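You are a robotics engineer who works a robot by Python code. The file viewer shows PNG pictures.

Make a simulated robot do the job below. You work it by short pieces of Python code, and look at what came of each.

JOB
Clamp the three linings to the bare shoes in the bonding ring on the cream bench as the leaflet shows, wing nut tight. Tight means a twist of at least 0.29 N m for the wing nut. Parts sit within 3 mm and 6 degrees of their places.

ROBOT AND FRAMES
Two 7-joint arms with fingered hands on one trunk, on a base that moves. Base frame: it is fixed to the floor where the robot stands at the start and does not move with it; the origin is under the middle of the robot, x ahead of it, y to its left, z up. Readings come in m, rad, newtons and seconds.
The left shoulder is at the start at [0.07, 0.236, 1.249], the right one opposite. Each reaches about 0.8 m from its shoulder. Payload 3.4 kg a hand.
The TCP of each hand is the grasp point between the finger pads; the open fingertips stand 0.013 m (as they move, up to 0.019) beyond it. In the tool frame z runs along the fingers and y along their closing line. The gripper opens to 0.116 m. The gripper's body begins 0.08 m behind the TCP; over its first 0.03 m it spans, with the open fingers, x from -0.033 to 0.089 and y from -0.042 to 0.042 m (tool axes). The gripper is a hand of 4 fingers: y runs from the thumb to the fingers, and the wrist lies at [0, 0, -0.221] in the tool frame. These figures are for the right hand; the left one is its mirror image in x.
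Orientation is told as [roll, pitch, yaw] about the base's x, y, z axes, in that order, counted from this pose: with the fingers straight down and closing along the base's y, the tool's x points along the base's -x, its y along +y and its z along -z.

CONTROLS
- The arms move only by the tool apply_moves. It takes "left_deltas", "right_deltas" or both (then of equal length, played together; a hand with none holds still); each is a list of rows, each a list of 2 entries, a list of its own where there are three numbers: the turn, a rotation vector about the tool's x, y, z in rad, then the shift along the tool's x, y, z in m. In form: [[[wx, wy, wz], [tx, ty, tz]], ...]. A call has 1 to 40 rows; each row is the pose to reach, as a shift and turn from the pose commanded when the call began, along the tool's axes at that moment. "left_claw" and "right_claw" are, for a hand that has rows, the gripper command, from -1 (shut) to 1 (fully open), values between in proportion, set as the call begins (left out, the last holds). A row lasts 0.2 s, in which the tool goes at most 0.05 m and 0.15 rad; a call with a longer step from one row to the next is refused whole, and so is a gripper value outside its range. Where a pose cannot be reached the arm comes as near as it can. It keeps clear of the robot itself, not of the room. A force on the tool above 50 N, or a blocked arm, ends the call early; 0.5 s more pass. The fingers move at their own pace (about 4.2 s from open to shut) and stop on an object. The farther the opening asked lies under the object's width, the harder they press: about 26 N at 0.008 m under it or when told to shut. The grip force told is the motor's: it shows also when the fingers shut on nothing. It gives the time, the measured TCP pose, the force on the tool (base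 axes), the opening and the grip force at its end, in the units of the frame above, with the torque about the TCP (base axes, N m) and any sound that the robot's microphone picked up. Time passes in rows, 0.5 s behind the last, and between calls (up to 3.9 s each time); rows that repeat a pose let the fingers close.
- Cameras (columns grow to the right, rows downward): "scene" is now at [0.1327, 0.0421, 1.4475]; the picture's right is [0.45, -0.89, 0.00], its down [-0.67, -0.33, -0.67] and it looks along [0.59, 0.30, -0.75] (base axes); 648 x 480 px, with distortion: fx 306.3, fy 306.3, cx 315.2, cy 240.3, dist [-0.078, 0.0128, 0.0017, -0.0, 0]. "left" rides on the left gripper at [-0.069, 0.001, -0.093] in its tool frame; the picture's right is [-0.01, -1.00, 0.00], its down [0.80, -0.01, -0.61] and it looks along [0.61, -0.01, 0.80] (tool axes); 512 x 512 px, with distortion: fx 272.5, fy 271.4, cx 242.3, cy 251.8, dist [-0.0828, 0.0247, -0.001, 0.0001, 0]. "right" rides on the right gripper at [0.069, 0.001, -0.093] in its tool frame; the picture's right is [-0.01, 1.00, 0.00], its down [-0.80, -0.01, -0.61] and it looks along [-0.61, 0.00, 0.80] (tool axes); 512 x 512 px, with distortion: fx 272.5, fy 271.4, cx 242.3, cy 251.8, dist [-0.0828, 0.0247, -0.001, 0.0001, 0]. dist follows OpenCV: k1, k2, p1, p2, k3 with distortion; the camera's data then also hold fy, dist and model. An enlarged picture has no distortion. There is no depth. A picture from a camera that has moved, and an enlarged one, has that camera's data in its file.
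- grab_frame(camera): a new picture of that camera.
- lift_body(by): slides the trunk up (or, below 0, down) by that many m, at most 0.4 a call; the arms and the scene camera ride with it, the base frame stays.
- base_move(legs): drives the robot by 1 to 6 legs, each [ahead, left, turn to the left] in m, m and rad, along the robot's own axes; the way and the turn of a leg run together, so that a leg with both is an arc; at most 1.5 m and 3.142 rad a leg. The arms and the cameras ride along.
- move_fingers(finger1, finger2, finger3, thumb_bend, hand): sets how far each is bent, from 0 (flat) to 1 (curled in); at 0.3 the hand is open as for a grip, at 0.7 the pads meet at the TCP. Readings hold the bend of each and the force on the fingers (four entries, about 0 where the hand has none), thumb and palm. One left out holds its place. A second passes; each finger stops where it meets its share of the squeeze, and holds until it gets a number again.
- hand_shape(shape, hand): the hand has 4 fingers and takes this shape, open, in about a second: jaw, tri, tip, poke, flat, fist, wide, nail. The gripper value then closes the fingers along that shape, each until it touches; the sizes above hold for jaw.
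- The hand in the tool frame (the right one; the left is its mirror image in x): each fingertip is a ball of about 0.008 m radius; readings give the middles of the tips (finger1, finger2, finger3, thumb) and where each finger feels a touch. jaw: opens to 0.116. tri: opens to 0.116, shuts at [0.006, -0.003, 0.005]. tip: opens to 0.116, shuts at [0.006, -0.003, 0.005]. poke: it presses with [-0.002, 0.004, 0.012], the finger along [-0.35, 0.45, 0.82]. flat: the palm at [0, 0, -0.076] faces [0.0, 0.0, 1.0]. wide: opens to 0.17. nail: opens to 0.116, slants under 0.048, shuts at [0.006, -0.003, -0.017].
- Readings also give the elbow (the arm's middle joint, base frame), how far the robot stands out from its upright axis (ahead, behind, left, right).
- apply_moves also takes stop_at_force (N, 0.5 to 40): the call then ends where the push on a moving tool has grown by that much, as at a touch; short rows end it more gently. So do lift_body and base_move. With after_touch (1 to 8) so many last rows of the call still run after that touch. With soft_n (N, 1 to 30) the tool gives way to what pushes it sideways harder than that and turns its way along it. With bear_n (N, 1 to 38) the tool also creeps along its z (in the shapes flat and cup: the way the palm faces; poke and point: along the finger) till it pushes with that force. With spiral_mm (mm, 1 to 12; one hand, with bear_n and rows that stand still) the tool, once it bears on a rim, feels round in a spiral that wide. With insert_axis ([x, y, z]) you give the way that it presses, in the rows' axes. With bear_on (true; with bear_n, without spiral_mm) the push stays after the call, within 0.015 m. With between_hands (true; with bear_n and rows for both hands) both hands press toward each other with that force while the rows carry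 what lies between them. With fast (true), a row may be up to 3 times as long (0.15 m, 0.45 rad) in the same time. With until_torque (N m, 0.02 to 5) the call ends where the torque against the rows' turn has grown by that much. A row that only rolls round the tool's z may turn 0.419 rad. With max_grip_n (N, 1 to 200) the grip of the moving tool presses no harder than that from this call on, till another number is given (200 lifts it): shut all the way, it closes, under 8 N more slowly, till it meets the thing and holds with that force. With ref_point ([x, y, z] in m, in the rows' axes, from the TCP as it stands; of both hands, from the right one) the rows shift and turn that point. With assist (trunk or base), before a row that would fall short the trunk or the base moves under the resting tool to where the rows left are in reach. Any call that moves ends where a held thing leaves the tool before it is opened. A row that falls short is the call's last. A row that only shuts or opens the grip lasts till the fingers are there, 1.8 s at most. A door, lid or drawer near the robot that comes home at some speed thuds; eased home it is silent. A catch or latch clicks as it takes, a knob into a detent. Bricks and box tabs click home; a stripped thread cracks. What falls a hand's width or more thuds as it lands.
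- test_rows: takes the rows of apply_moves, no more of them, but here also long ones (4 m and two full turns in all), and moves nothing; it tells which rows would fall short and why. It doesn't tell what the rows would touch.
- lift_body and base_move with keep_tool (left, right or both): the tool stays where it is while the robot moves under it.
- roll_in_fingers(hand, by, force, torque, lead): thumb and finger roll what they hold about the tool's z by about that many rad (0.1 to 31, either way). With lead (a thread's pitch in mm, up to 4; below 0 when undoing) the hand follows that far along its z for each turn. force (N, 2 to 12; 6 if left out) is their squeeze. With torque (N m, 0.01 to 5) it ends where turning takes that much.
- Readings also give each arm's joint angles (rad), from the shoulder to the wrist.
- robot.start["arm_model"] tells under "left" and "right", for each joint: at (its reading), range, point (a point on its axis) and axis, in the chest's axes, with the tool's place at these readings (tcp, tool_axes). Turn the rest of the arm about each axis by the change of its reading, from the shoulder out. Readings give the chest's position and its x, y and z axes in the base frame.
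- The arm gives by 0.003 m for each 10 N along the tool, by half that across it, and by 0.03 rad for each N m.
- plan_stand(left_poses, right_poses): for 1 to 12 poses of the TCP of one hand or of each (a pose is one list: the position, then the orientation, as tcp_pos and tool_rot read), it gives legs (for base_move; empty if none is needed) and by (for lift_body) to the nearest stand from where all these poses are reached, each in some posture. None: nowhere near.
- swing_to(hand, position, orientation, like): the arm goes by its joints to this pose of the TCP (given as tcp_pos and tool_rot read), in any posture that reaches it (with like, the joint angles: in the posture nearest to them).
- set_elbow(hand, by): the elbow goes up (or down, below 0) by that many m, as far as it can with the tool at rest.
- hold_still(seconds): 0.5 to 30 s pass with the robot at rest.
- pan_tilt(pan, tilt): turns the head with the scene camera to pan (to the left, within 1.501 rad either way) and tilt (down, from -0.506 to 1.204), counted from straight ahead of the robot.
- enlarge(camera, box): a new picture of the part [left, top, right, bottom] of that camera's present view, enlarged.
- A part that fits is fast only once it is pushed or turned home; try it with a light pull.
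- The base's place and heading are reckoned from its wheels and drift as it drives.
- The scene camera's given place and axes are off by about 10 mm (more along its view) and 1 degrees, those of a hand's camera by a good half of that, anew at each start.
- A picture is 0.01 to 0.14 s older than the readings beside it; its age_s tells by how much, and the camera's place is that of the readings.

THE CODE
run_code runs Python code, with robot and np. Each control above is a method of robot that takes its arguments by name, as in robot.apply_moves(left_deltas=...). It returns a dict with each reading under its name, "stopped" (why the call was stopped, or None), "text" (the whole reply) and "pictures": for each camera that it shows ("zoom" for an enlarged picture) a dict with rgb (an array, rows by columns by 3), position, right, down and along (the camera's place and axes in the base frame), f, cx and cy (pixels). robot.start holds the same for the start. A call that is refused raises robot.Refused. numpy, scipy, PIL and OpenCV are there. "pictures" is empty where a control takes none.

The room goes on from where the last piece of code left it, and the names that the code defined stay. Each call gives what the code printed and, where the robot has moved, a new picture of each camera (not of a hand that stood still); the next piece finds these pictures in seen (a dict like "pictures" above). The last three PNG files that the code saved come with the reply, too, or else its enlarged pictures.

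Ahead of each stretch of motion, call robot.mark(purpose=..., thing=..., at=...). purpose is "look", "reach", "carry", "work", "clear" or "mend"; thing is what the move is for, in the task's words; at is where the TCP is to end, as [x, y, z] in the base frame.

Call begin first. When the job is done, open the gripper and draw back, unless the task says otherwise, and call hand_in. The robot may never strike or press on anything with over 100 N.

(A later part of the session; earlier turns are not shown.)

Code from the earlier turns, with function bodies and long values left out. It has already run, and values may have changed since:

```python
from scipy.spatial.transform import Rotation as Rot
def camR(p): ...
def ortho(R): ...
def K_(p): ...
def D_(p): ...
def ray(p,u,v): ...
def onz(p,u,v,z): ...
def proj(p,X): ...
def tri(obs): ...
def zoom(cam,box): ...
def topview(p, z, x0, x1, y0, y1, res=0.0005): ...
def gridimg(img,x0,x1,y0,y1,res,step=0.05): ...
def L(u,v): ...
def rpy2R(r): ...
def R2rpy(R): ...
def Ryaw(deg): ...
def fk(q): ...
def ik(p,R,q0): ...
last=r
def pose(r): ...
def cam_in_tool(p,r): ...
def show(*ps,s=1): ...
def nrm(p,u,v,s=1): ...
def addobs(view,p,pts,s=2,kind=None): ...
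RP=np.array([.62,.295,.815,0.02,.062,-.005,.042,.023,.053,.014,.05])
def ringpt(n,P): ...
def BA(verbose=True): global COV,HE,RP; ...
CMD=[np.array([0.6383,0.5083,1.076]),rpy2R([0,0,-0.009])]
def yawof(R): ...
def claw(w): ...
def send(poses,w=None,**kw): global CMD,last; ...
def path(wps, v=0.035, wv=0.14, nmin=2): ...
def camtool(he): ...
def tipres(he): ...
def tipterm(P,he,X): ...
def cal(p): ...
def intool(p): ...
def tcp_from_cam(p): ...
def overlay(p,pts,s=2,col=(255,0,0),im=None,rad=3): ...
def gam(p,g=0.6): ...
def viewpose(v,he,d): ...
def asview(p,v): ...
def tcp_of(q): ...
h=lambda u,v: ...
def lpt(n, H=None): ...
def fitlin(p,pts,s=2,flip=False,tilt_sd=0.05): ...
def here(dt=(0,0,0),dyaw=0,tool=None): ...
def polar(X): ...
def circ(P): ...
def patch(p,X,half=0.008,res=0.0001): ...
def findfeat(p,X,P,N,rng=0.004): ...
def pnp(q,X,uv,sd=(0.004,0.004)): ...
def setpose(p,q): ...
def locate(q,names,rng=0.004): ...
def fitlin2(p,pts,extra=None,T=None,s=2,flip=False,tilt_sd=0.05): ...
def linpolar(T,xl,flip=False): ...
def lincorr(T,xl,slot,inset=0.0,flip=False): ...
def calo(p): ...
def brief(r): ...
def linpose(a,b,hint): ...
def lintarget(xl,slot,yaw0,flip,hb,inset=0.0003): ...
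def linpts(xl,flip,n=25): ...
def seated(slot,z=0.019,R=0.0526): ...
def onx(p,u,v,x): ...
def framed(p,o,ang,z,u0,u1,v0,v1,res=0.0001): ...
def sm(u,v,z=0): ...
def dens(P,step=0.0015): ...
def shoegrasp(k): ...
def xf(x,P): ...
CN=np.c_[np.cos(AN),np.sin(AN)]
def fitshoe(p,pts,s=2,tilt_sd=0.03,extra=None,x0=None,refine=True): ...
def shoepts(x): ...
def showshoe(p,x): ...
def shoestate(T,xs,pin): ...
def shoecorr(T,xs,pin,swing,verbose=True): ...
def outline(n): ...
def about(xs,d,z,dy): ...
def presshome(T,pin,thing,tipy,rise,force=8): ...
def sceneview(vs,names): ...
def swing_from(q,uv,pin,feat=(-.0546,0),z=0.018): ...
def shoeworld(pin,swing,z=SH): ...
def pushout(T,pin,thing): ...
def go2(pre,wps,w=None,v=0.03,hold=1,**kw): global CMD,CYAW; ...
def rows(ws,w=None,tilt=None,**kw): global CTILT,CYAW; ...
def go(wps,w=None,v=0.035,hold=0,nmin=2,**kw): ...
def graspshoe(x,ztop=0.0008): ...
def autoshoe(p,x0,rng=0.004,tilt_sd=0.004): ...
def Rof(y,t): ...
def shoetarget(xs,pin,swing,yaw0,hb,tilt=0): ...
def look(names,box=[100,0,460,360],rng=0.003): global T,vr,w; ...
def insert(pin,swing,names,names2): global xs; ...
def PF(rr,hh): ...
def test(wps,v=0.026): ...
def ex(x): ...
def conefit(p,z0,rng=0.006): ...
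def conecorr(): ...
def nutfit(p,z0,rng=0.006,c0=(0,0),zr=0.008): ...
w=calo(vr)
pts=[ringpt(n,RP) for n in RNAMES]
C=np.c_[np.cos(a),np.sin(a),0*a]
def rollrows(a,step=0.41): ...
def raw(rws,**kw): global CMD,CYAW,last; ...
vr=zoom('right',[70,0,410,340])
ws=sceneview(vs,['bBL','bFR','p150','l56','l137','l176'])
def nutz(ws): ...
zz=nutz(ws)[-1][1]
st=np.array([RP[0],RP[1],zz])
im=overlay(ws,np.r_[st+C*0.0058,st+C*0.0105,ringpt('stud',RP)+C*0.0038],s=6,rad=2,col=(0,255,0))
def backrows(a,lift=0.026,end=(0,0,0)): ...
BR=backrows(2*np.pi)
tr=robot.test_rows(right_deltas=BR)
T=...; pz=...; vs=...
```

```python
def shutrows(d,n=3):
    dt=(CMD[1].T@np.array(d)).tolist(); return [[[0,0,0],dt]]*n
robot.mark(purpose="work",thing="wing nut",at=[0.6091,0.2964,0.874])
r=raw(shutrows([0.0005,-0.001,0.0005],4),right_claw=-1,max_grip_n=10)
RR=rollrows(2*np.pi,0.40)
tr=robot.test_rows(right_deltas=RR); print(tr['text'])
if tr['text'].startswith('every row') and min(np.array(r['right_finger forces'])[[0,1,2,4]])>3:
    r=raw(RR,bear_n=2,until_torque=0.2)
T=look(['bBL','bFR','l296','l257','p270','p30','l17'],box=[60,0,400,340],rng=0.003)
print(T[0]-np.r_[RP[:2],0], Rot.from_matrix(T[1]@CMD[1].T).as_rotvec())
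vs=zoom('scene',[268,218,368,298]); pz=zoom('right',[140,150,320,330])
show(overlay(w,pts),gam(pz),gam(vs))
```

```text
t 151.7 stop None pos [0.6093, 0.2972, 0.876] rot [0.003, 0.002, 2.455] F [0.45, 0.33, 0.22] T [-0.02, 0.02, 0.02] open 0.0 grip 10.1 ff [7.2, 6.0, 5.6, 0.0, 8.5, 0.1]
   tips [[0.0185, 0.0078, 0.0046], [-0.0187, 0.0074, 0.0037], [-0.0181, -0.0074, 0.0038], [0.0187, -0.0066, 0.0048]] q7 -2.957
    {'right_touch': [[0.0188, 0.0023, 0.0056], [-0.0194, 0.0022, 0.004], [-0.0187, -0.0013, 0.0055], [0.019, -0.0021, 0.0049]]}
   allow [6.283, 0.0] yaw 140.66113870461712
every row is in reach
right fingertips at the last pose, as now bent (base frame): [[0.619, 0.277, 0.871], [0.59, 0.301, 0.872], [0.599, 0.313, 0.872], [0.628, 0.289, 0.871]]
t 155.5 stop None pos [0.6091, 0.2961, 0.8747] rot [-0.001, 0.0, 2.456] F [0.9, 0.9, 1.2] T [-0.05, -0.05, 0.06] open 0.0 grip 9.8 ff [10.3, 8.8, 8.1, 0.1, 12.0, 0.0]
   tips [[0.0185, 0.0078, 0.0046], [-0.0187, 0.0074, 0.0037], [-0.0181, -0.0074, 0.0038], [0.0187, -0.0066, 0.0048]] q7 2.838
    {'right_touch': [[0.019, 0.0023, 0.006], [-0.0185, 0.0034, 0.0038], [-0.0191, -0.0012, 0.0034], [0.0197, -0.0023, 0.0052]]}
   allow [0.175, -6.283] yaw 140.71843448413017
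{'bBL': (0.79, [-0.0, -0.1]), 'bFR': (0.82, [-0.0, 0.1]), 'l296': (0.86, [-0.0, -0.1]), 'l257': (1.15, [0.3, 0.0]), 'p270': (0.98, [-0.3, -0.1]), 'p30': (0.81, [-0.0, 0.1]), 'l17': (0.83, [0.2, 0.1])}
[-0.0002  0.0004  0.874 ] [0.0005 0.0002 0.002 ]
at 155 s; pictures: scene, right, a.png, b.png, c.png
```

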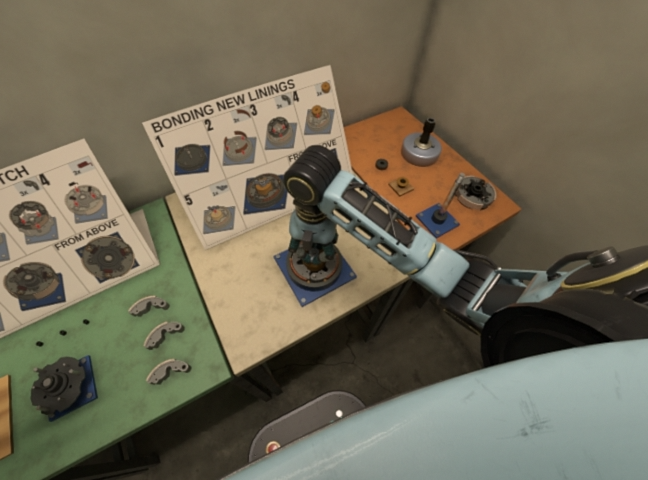

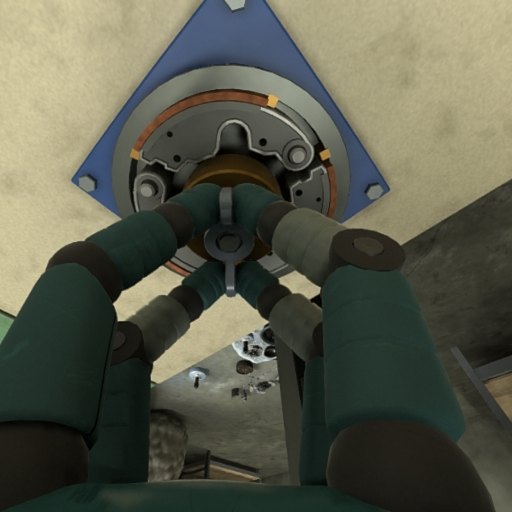

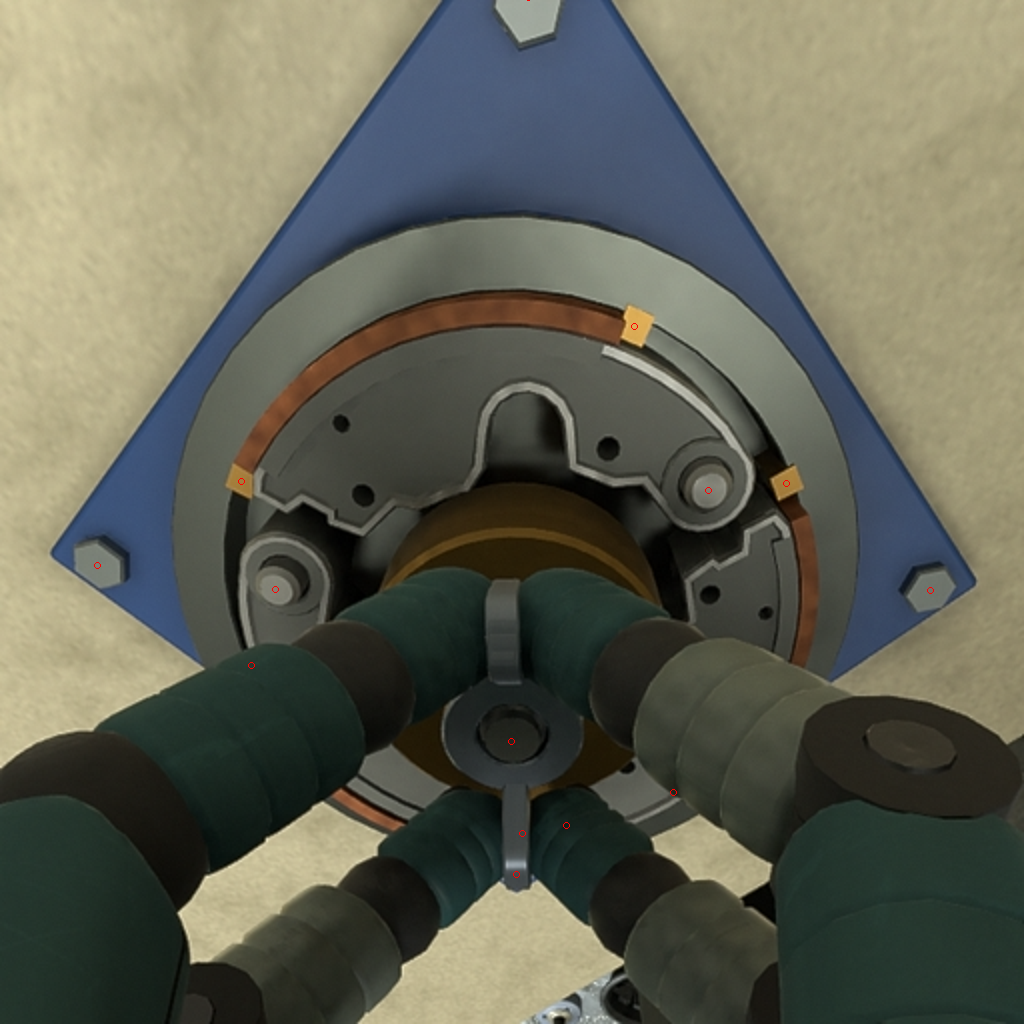

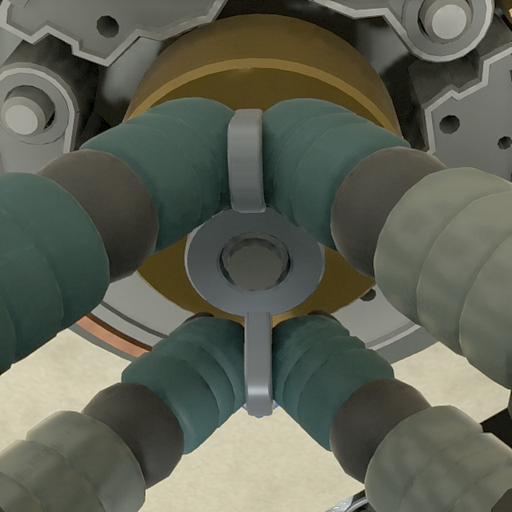

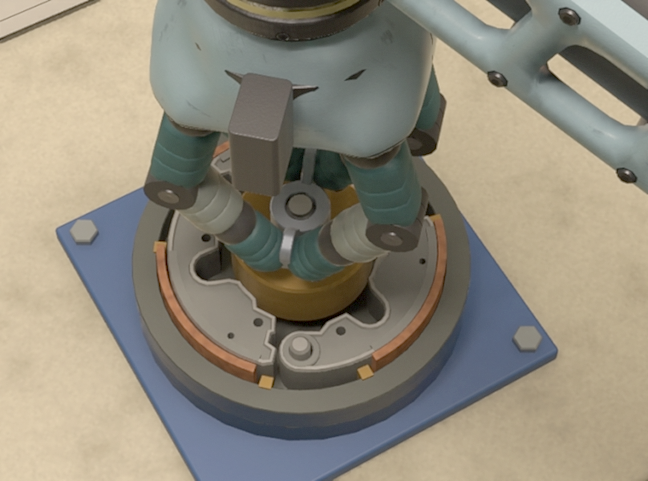

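```python
print(last['right_elbow'],last['right_joint angles'],last['chest position'])
def nuth(w,z0):
    F,s=findfeat(w,np.r_[RP[:2],z0],CN*0.0106,CN,0.003)
    # ray to the stud's axis
    o=w['position']; d=F-o; k=((RP[:2]-o[:2])@d[:2])/(d[:2]@d[:2]); P=o+k*d
    return (P[2]-RP[2])*1e3,(P[:2]-RP[:2])*1e3,s
print(nuth(w,0.8678))
ws=sceneview(vs,['bBL','bFR','p150','l56','l137','l176'])
print(nuth(ws,0.8678))
st=np.array([RP[0],RP[1],0.8678])
im=overlay(ws,np.r_[st+C*0.0058,st+C*0.0105,ringpt('stud',RP)+C*0.0038],s=6,rad=2,col=(0,255,0))
im2=overlay(w,np.r_[st+C*0.0058,st+C*0.0105,ringpt('stud',RP)+C*0.0038],s=6,rad=2,col=(0,255,0))
show(im.crop((230*6,140*6,370*6,280*6)),im2.crop((190*6,300*6,330*6,440*6)))
```

```text
[0.3583, 0.1444, 1.0069] [0.283, 0.358, -0.471, 1.901, 0.48, -1.962, 2.838] [0.1958, 0.4703, 1.2464]
(np.float64(48.32246621537229), array([0.0516, 0.0533]), np.float64(0.5733485915952387))
{'bBL': (0.62, [-0.0, 0.2]), 'bFR': (0.6, [0.0, 0.0]), 'p150': (0.76, [0.0, -0.2]), 'l56': (0.67, [0.1, -0.1]), 'l137': (0.95, [-0.1, -0.0]), 'l176': (0.91, [-0.0, 0.0])}
(np.float64(48.63644569579684), array([-0.0222, -0.0466]), np.float64(0.4539732322321325))
at 155 s; pictures: a.png, b.png
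```

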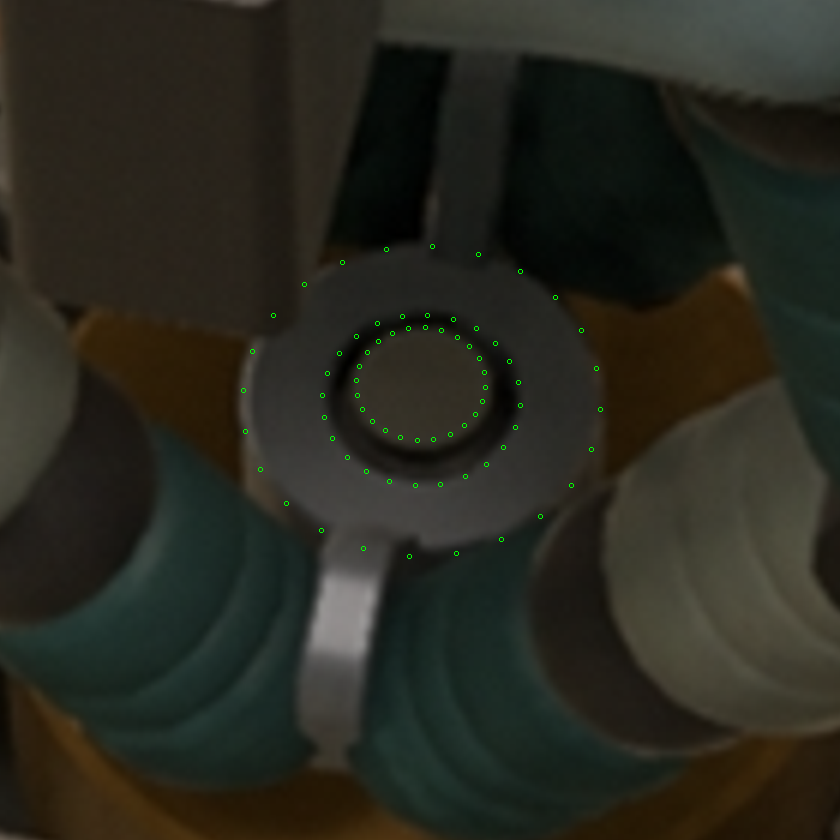

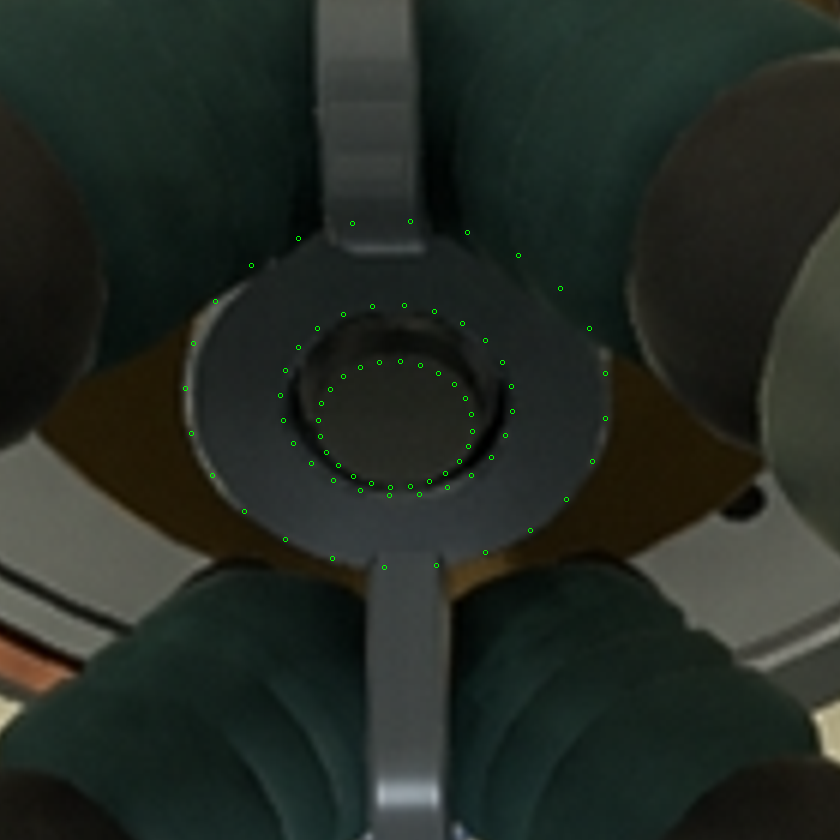

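```python
e=(CMD[1].T@np.array([0.0005,-0.001,0.002]))
BR=backrows(2*np.pi,end=e.tolist())
tr=robot.test_rows(right_deltas=BR); print(tr['text'])
NM=['bBL','bFR','l296','l257','p270','p30','l17']
def check():
    global T,vs,pz,ws
    print(last['right_elbow'],last['right_joint angles'])
    T=look(NM,box=[60,0,400,340],rng=0.004)
    print(T[0]-np.r_[RP[:2],0], Rot.from_matrix(T[1]@CMD[1].T).as_rotvec())
    vs=zoom('scene',[268,218,368,298]); pz=zoom('right',[140,150,320,330])
if tr['text'].startswith('every row'):
    robot.mark(purpose="reach",thing="wing nut",at=[0.6095,0.2965,0.875])
    r=raw(BR,right_claw=claw(0.02))
    check()
    hh=nuth(w,0.868); print(hh)
    st=np.array([RP[0],RP[1],RP[2]+hh[0]/1e3])
    P=np.r_[st+C*0.0105,st-[0,0,0.011]+C*0.0105,np.r_[RP[:2],RP[2]+0.0343]+C*0.025]
    im2=overlay({**w,'rgb':np.array(gam(w))},P,s=4,rad=2,col=(0,255,0))
    show(im2.crop((160*4,220*4,360*4,420*4)),gam(pz),gam(vs))
```

```text
every row is in reach
right fingertips at the last pose, as now bent (base frame): [[0.619, 0.277, 0.87], [0.59, 0.301, 0.871], [0.599, 0.313, 0.871], [0.629, 0.289, 0.87]]
t 161.0 stop None pos [0.6088, 0.2964, 0.8771] rot [0.003, 0.001, 2.451] F [0.5, -1.1, -0.3] T [-0.03, -0.02, 0.01] open 0.0211 grip 0.1 ff [0.0, 0.0, 0.1, 0.0, 0.1, 0.0]
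   tips [[0.0192, 0.0191, 0.005], [-0.0191, 0.0184, 0.0046], [-0.0187, -0.0178, 0.0045], [0.0186, -0.0184, 0.005]] q7 -2.955
   allow [6.283, 0.0] yaw 140.43195558656478
[0.4415, 0.0469, 1.1514] [1.065, 0.834, -1.454, 1.904, 1.164, -1.44, -2.955]
{'bBL': (0.75, [-0.2, -0.1]), 'bFR': (0.87, [0.2, -0.0]), 'l296': (0.86, [-0.1, -0.2]), 'l257': (0.66, [0.1, 0.0]), 'p270': (0.61, [-0.3, 0.1]), 'p30': (0.71, [0.3, 0.2]), 'l17': (0.73, [0.1, -0.0])}
[-0.0002 -0.0006  0.8764] [-0.0046  0.0002  0.0025]
(np.float64(48.42701159005092), array([0.0008, 0.0008]), np.float64(0.5492658013360322))
at 161 s; pictures: scene, right, a.png, b.png, c.png
```

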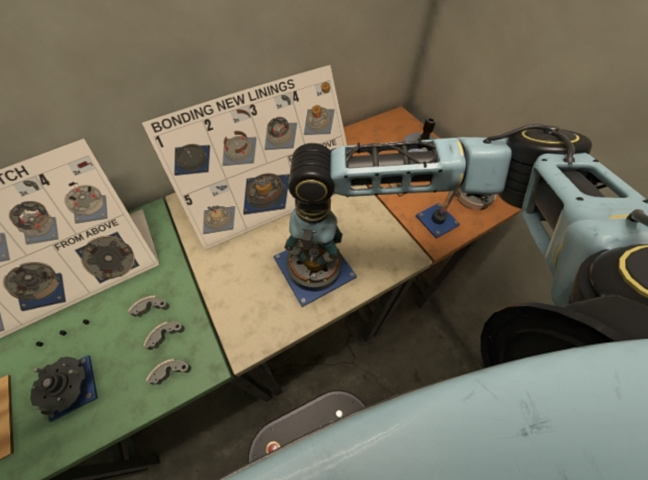

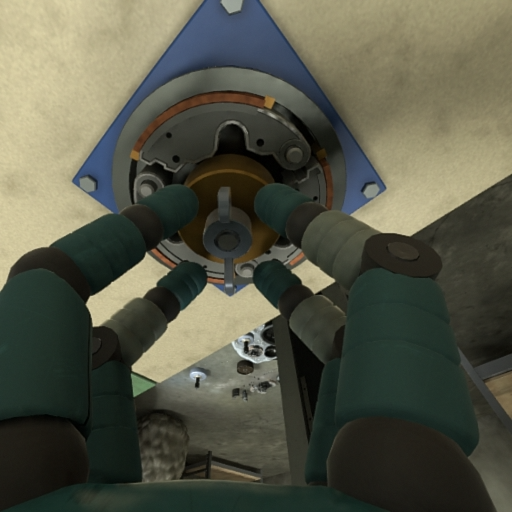

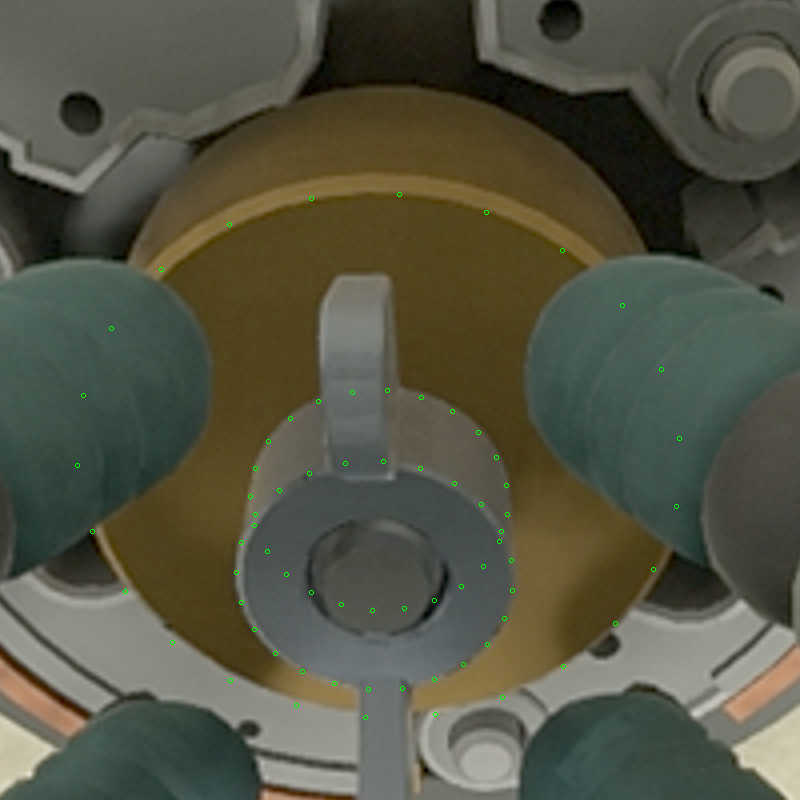

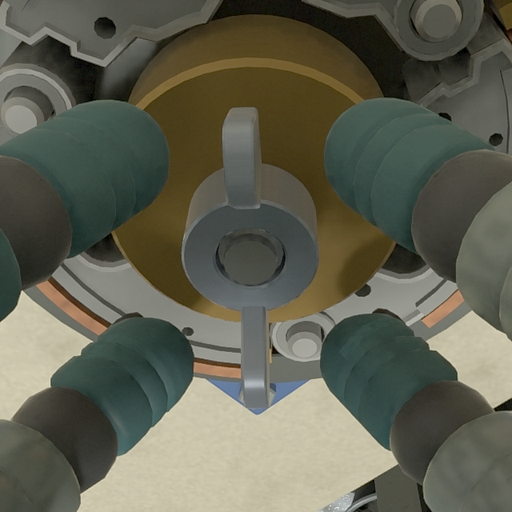

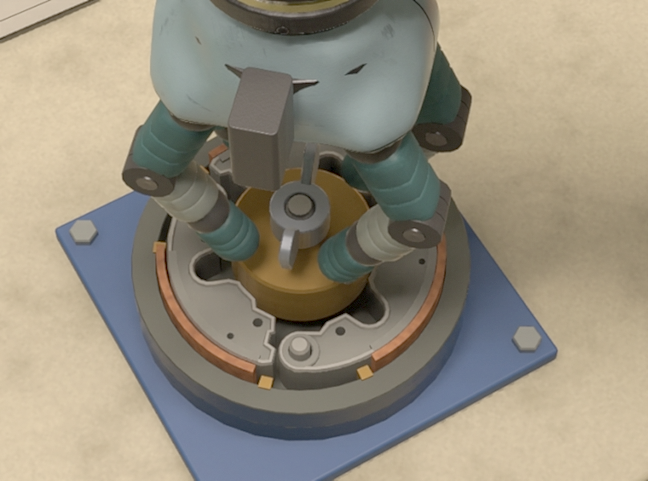

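```python
robot.mark(purpose="work",thing="wing nut",at=[0.6091,0.2964,0.874])
r=raw(shutrows([0.0001,0.0004,-0.0012],4),right_claw=-1,max_grip_n=10)
RR=rollrows(2*np.pi,0.37)
tr=robot.test_rows(right_deltas=RR); print(tr['text'])
if tr['text'].startswith('every row') and min(np.array(r['right_finger forces'])[[0,1,2,4]])>3:
    r=raw(RR,bear_n=2,until_torque=0.2)
check(); print(nuth(w,0.8668))
show(overlay(w,pts),gam(pz),gam(vs))
```

```text
t 162.3 stop None pos [0.6101, 0.2963, 0.875] rot [0.003, 0.001, 2.451] F [0.27, 0.01, 0.39] T [-0.01, -0.02, -0.01] open 0.0007 grip 10.5 ff [2.0, 2.3, 2.0, 0.0, 2.3, 0.1]
   tips [[0.0197, 0.0084, 0.0051], [-0.0193, 0.0088, 0.0053], [-0.0188, -0.0095, 0.0055], [0.0184, -0.008, 0.0049]] q7 -2.957
    {'right_touch': [[0.018, 0.002, 0.0051], [-0.0191, 0.0017, 0.0042], [-0.0181, -0.0019, 0.0052], [0.0191, -0.002, 0.0056]]}
   allow [6.283, 0.0] yaw 140.43195558656478
every row is in reach
right fingertips at the last pose, as now bent (base frame): [[0.619, 0.277, 0.869], [0.589, 0.301, 0.869], [0.601, 0.315, 0.869], [0.63, 0.29, 0.869]]
[0.4415, 0.0469, 1.1514] [1.063, 0.834, -1.454, 1.899, 1.162, -1.436, -2.957]
{'bBL': (0.73, [-0.1, -0.1]), 'bFR': (0.86, [-0.0, 0.0]), 'l296': (0.85, [-0.2, -0.3]), 'l257': (0.69, [0.3, 0.0]), 'p270': (0.49, [-0.2, 0.2]), 'p30': (0.86, [0.0, 0.1]), 'l17': (0.76, [0.2, 0.1])}
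[ 0.0005 -0.0008  0.8751] [-0.0039  0.0006  0.0012]
(np.float64(48.54030653697039), array([-0.2346, -0.242 ]), np.float64(0.6129232935301248))
at 162 s; pictures: scene, right, a.png, b.png, c.png
```

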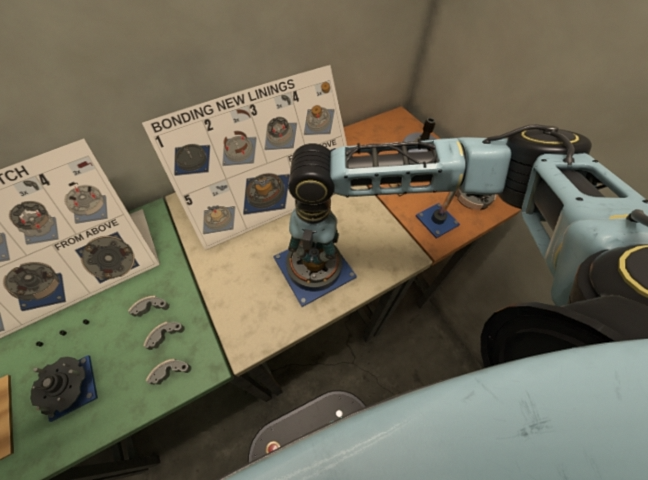

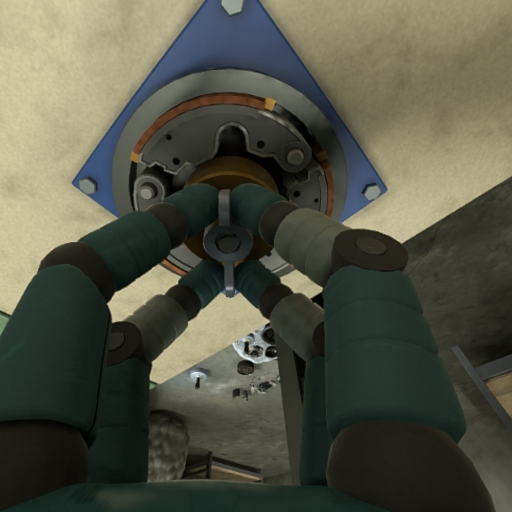

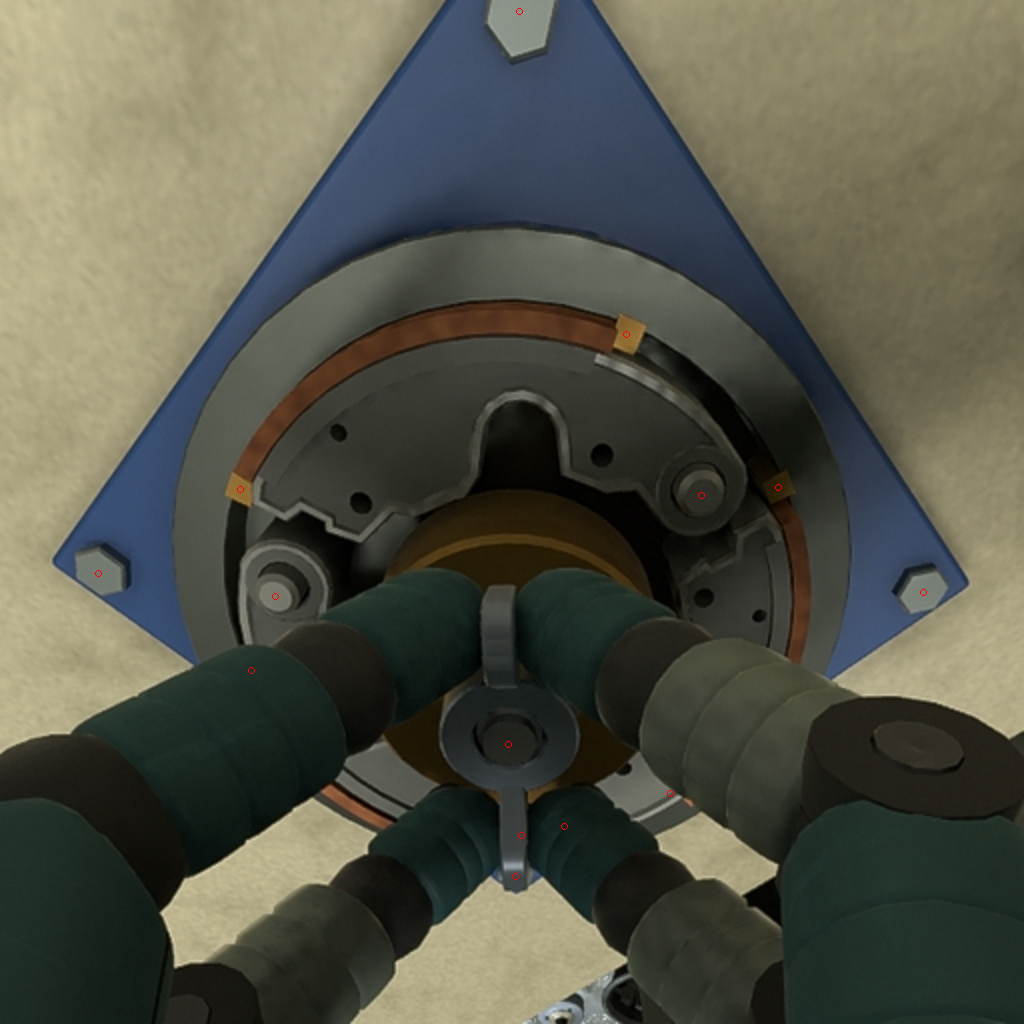

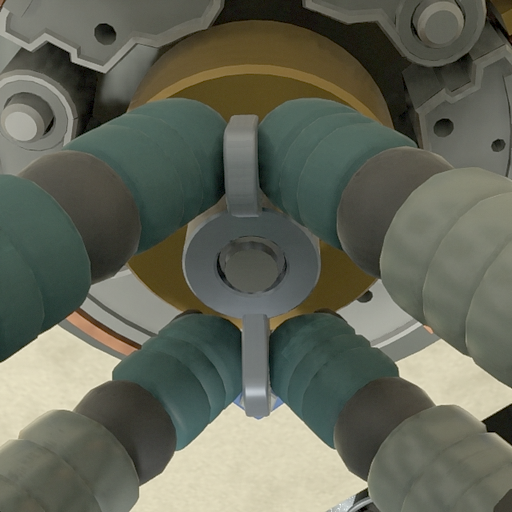

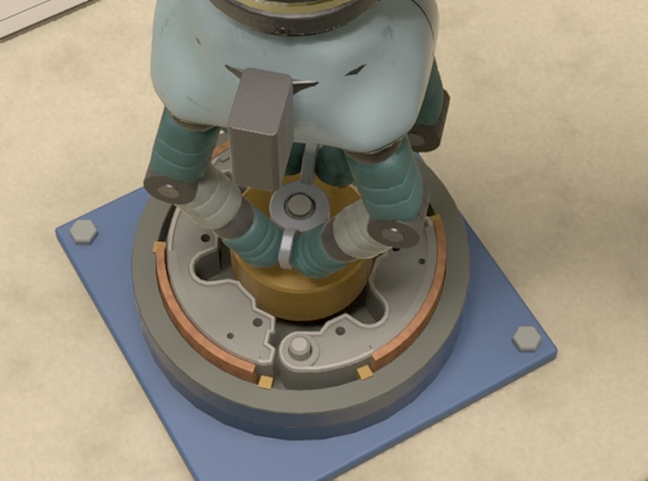

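```python
r=raw(RR,bear_n=2,until_torque=0.2)
check(); print(nuth(w,0.8668))
show(overlay(w,pts),gam(pz),gam(vs))
```

```text
t 166.3 stop None pos [0.6092, 0.2958, 0.8714] rot [0.008, -0.003, 2.454] F [1.4, -1.2, 1.0] T [-0.02, -0.03, 0.05] open 0.0 grip 10.1 ff [9.9, 9.7, 8.7, 0.1, 11.3, 0.1]
   tips [[0.0192, 0.0077, 0.0051], [-0.0195, 0.007, 0.0049], [-0.019, -0.0076, 0.0045], [0.0189, -0.0078, 0.0053]] q7 2.852
    {'right_touch': [[0.0183, 0.0025, 0.0044], [-0.0196, 0.0021, 0.0048], [-0.0192, -0.0027, 0.004], [0.0184, -0.0021, 0.0055]]}
   allow [0.349, -6.283] yaw 140.60384292510403
[0.3598, 0.1446, 1.0067] [0.295, 0.372, -0.483, 1.894, 0.496, -1.957, 2.852]
{'bBL': (0.76, [0.0, -0.1]), 'bFR': (0.76, [0.0, -0.0]), 'l296': (0.85, [-0.2, -0.1]), 'l257': (1.09, [0.3, 0.1]), 'p270': (0.93, [-0.1, 0.0]), 'p30': (0.84, [-0.0, 0.0]), 'l17': (0.76, [0.1, 0.1])}
[ 0.0003 -0.0009  0.8731] [-0.0038  0.0046  0.0018]
(np.float64(46.82038375693676), array([-0.0014, -0.0015]), np.float64(0.6968089146869088))
at 166 s; pictures: scene, a.png, b.png, c.png
```

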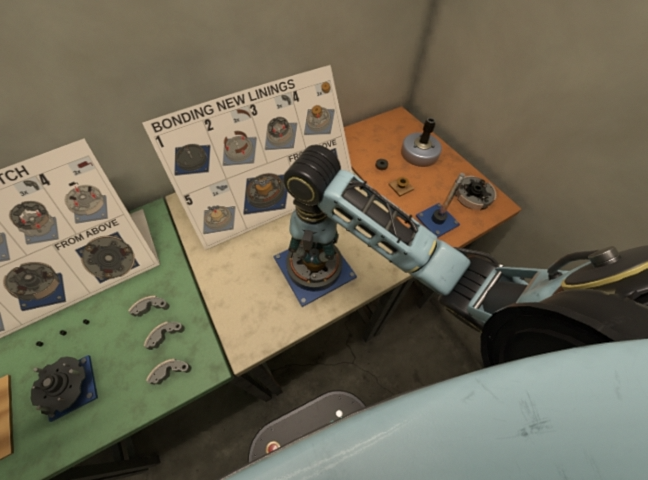

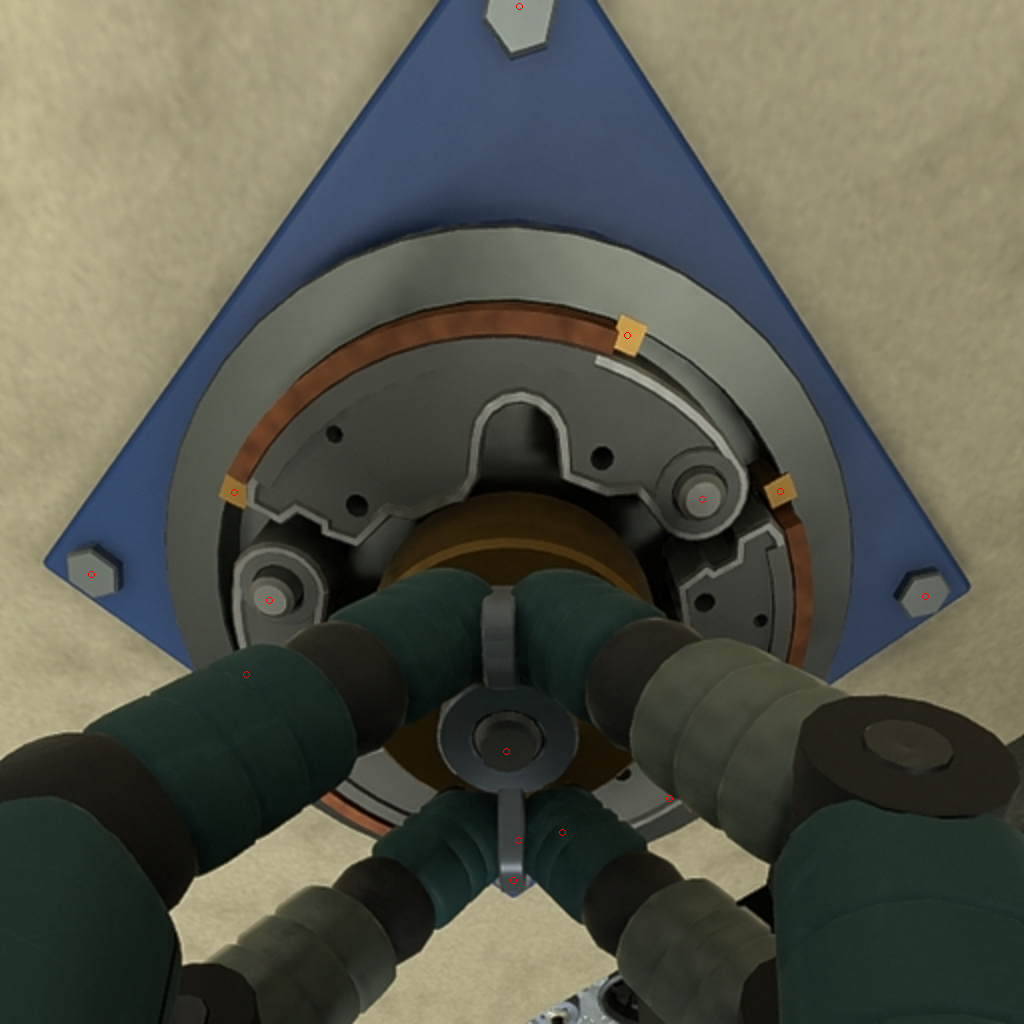

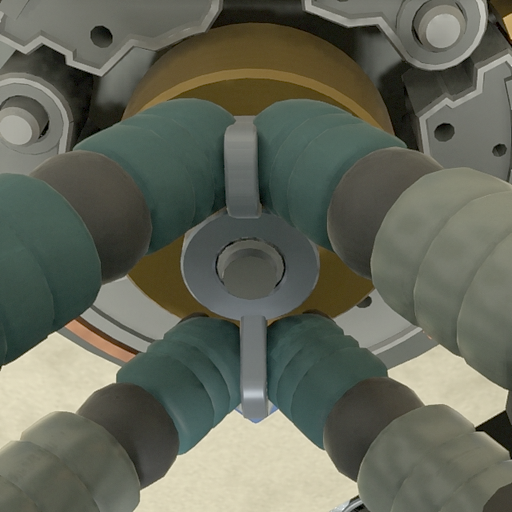

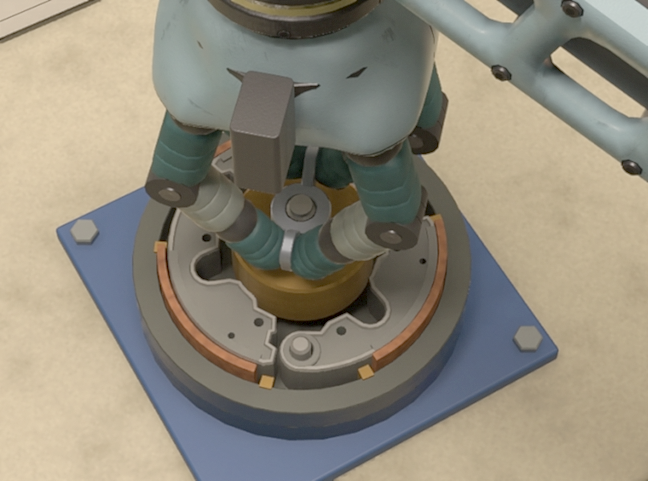

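```python
e=(CMD[1].T@np.array([0.0,0.0003,0.0015]))
BR=backrows(2*np.pi,end=e.tolist())
tr=robot.test_rows(right_deltas=BR); print(tr['text'])
if tr['text'].startswith('every row'):
    robot.mark(purpose="reach",thing="wing nut",at=[0.6092,0.2962,0.874])
    r=raw(BR,right_claw=claw(0.02))
    check()
    hh=nuth(w,0.8666); print(hh)
    st=np.array([RP[0],RP[1],RP[2]+hh[0]/1e3])
    P=np.r_[st+C*0.0105,st-[0,0,0.011]+C*0.0105,np.r_[RP[:2],RP[2]+0.0343]+C*0.025]
    im2=overlay({**w,'rgb':np.array(gam(w))},P,s=4,rad=2,col=(0,255,0))
    show(im2.crop((160*4,220*4,360*4,420*4)),gam(pz),gam(vs))
```

```text
every row is in reach
right fingertips at the last pose, as now bent (base frame): [[0.62, 0.278, 0.869], [0.591, 0.302, 0.869], [0.601, 0.314, 0.87], [0.63, 0.29, 0.869]]
t 171.8 stop None pos [0.6111, 0.2951, 0.8742] rot [0.007, 0.0, 2.453] F [0.0, -0.5, 0.3] T [-0.03, -0.01, 0.03] open 0.0195 grip 0.1 ff [0.0, 0.0, 0.0, 0.0, 0.0, 0.0]
   tips [[0.0189, 0.0183, 0.0046], [-0.019, 0.0181, 0.0054], [-0.0193, -0.0184, 0.0051], [0.0195, -0.0176, 0.0055]] q7 -2.965
   allow [6.283, 0.0] yaw 140.54654714559092
[0.4388, 0.0466, 1.147] [1.049, 0.829, -1.44, 1.892, 1.155, -1.442, -2.965]
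{'bBL': (0.76, [-0.2, -0.2]), 'bFR': (0.83, [0.1, 0.1]), 'l296': (0.8, [-0.0, -0.3]), 'l257': (0.65, [0.1, 0.1]), 'p270': (0.6, [-0.5, 0.0]), 'p30': (0.41, [1.7, 6.7]), 'l17': (0.76, [-0.0, 0.1])}
[ 0.0011 -0.0009  0.8737] [-0.0036  0.0034  0.0019]
(np.float64(46.51774740085124), array([0.0461, 0.0479]), np.float64(0.5159112210479232))
at 172 s; pictures: scene, right, a.png, b.png, c.png
```

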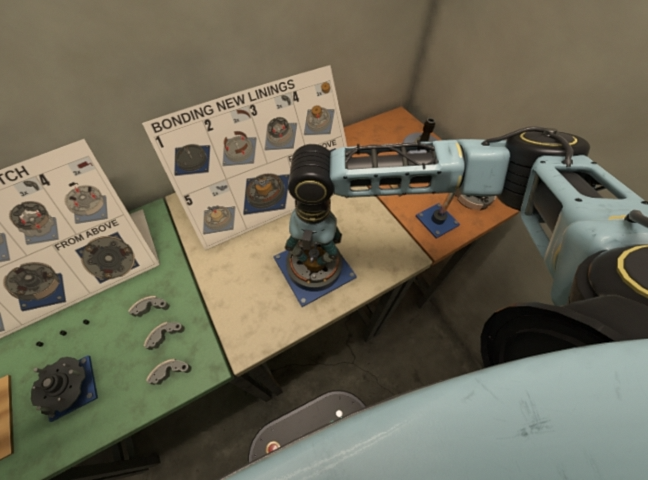

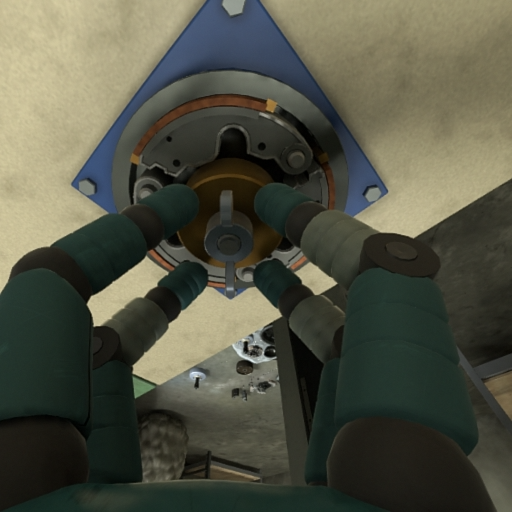

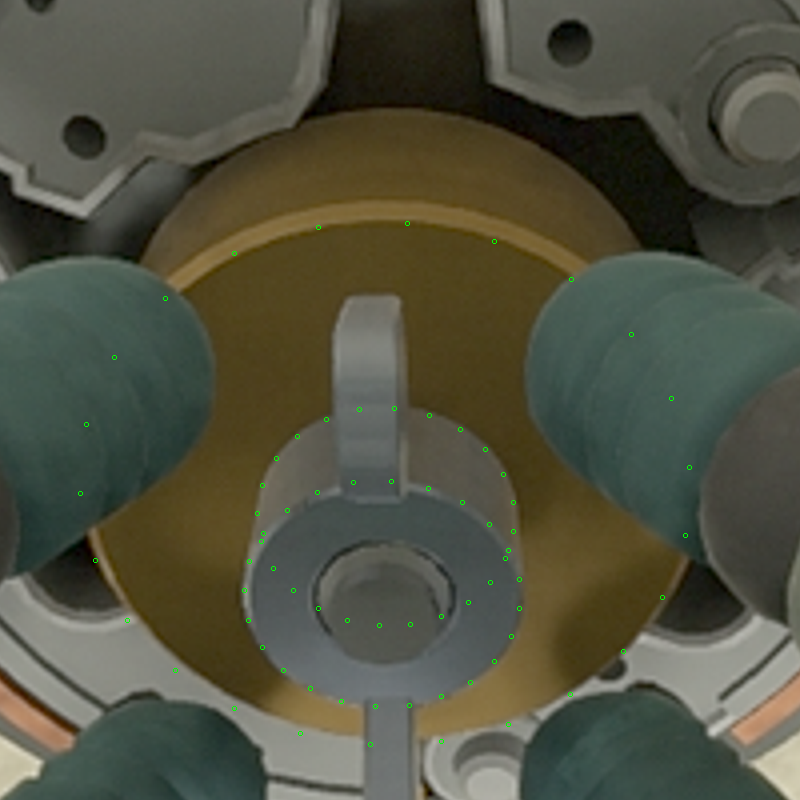

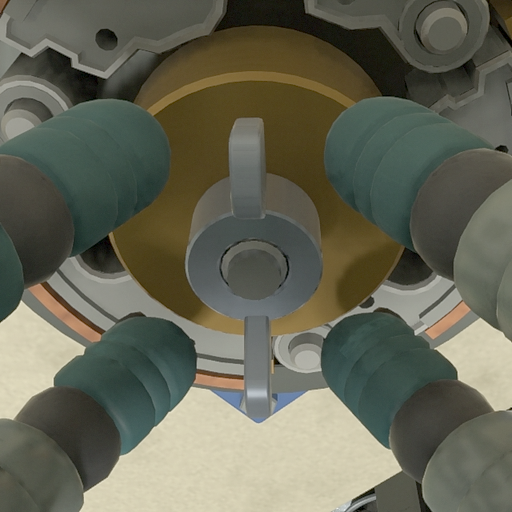

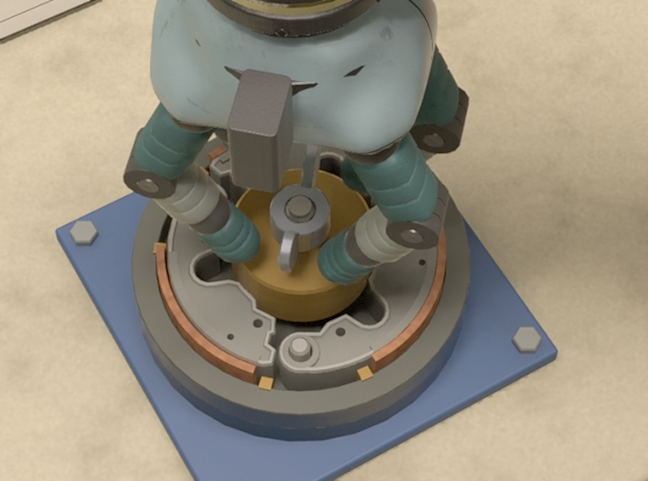

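```python
robot.mark(purpose="work",thing="wing nut",at=[0.6098,0.2958,0.872])
r=raw(shutrows([-0.0008,0.0007,-0.0003],4),right_claw=-1,max_grip_n=10)
steps=np.r_[[0.33]*7,0.28,0.22,0.17,0.13,[0.11]*29]; steps[11:]=(2*np.pi-steps[:11].sum())/29
RR=[[[0,0,float(x)],[0,0,0]] for x in np.cumsum(steps)]; print(steps[-1],len(RR))
tr=robot.test_rows(right_deltas=RR); print(tr['text'])
if tr['text'].startswith('every row') and min(np.array(r['right_finger forces'])[[0,1,2,4]])>0.5:
    r=raw(RR,bear_n=2,until_torque=0.15)
vr=zoom('right',[60,0,400,340]); vs=zoom('scene',[268,218,368,298]); pz=zoom('right',[140,150,320,330])
show(overlay(calo(vr),pts),gam(pz),gam(vs))
```

```text
t 173.2 stop None pos [0.6106, 0.2965, 0.873] rot [0.007, 0.0, 2.453] F [-0.43, -0.12, 0.46] T [-0.03, -0.03, 0.0] open 0.0 grip 9.6 ff [8.0, 7.9, 6.6, 0.0, 9.2, 0.0]
   tips [[0.0191, 0.0081, 0.0048], [-0.0197, 0.0081, 0.0058], [-0.0188, -0.0086, 0.0042], [0.0192, -0.0075, 0.0055]] q7 -2.958
    {'right_touch': [[0.0193, 0.0021, 0.0046], [-0.0188, 0.0021, 0.0049], [-0.0193, -0.002, 0.004], [0.0197, -0.0019, 0.005]]}
   allow [6.283, 0.0] yaw 140.54654714559092
0.10942018300619263 40
every row is in reach
right fingertips at the last pose, as now bent (base frame): [[0.619, 0.278, 0.868], [0.59, 0.302, 0.868], [0.599, 0.314, 0.869], [0.628, 0.29, 0.868]]
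t 181.7 stop None pos [0.6106, 0.297, 0.8724] rot [0.001, 0.001, 2.452] F [-1.2, -0.6, 0.4] T [0.0, 0.05, 0.07] open 0.0 grip 10.1 ff [9.6, 11.0, 9.4, 0.0, 9.9, 0.0]
   tips [[0.0183, 0.0074, 0.0041], [-0.019, 0.0071, 0.005], [-0.0191, -0.0064, 0.0042], [0.0189, -0.008, 0.0044]] q7 2.812
    {'right_touch': [[0.0179, 0.002, 0.0041], [-0.0193, 0.002, 0.0054], [-0.0183, -0.0024, 0.0039], [0.0193, -0.0022, 0.0038]]}
   allow [0.349, -6.283] yaw 140.48925136607787
at 182 s; pictures: scene, right, a.png, b.png, c.png
```

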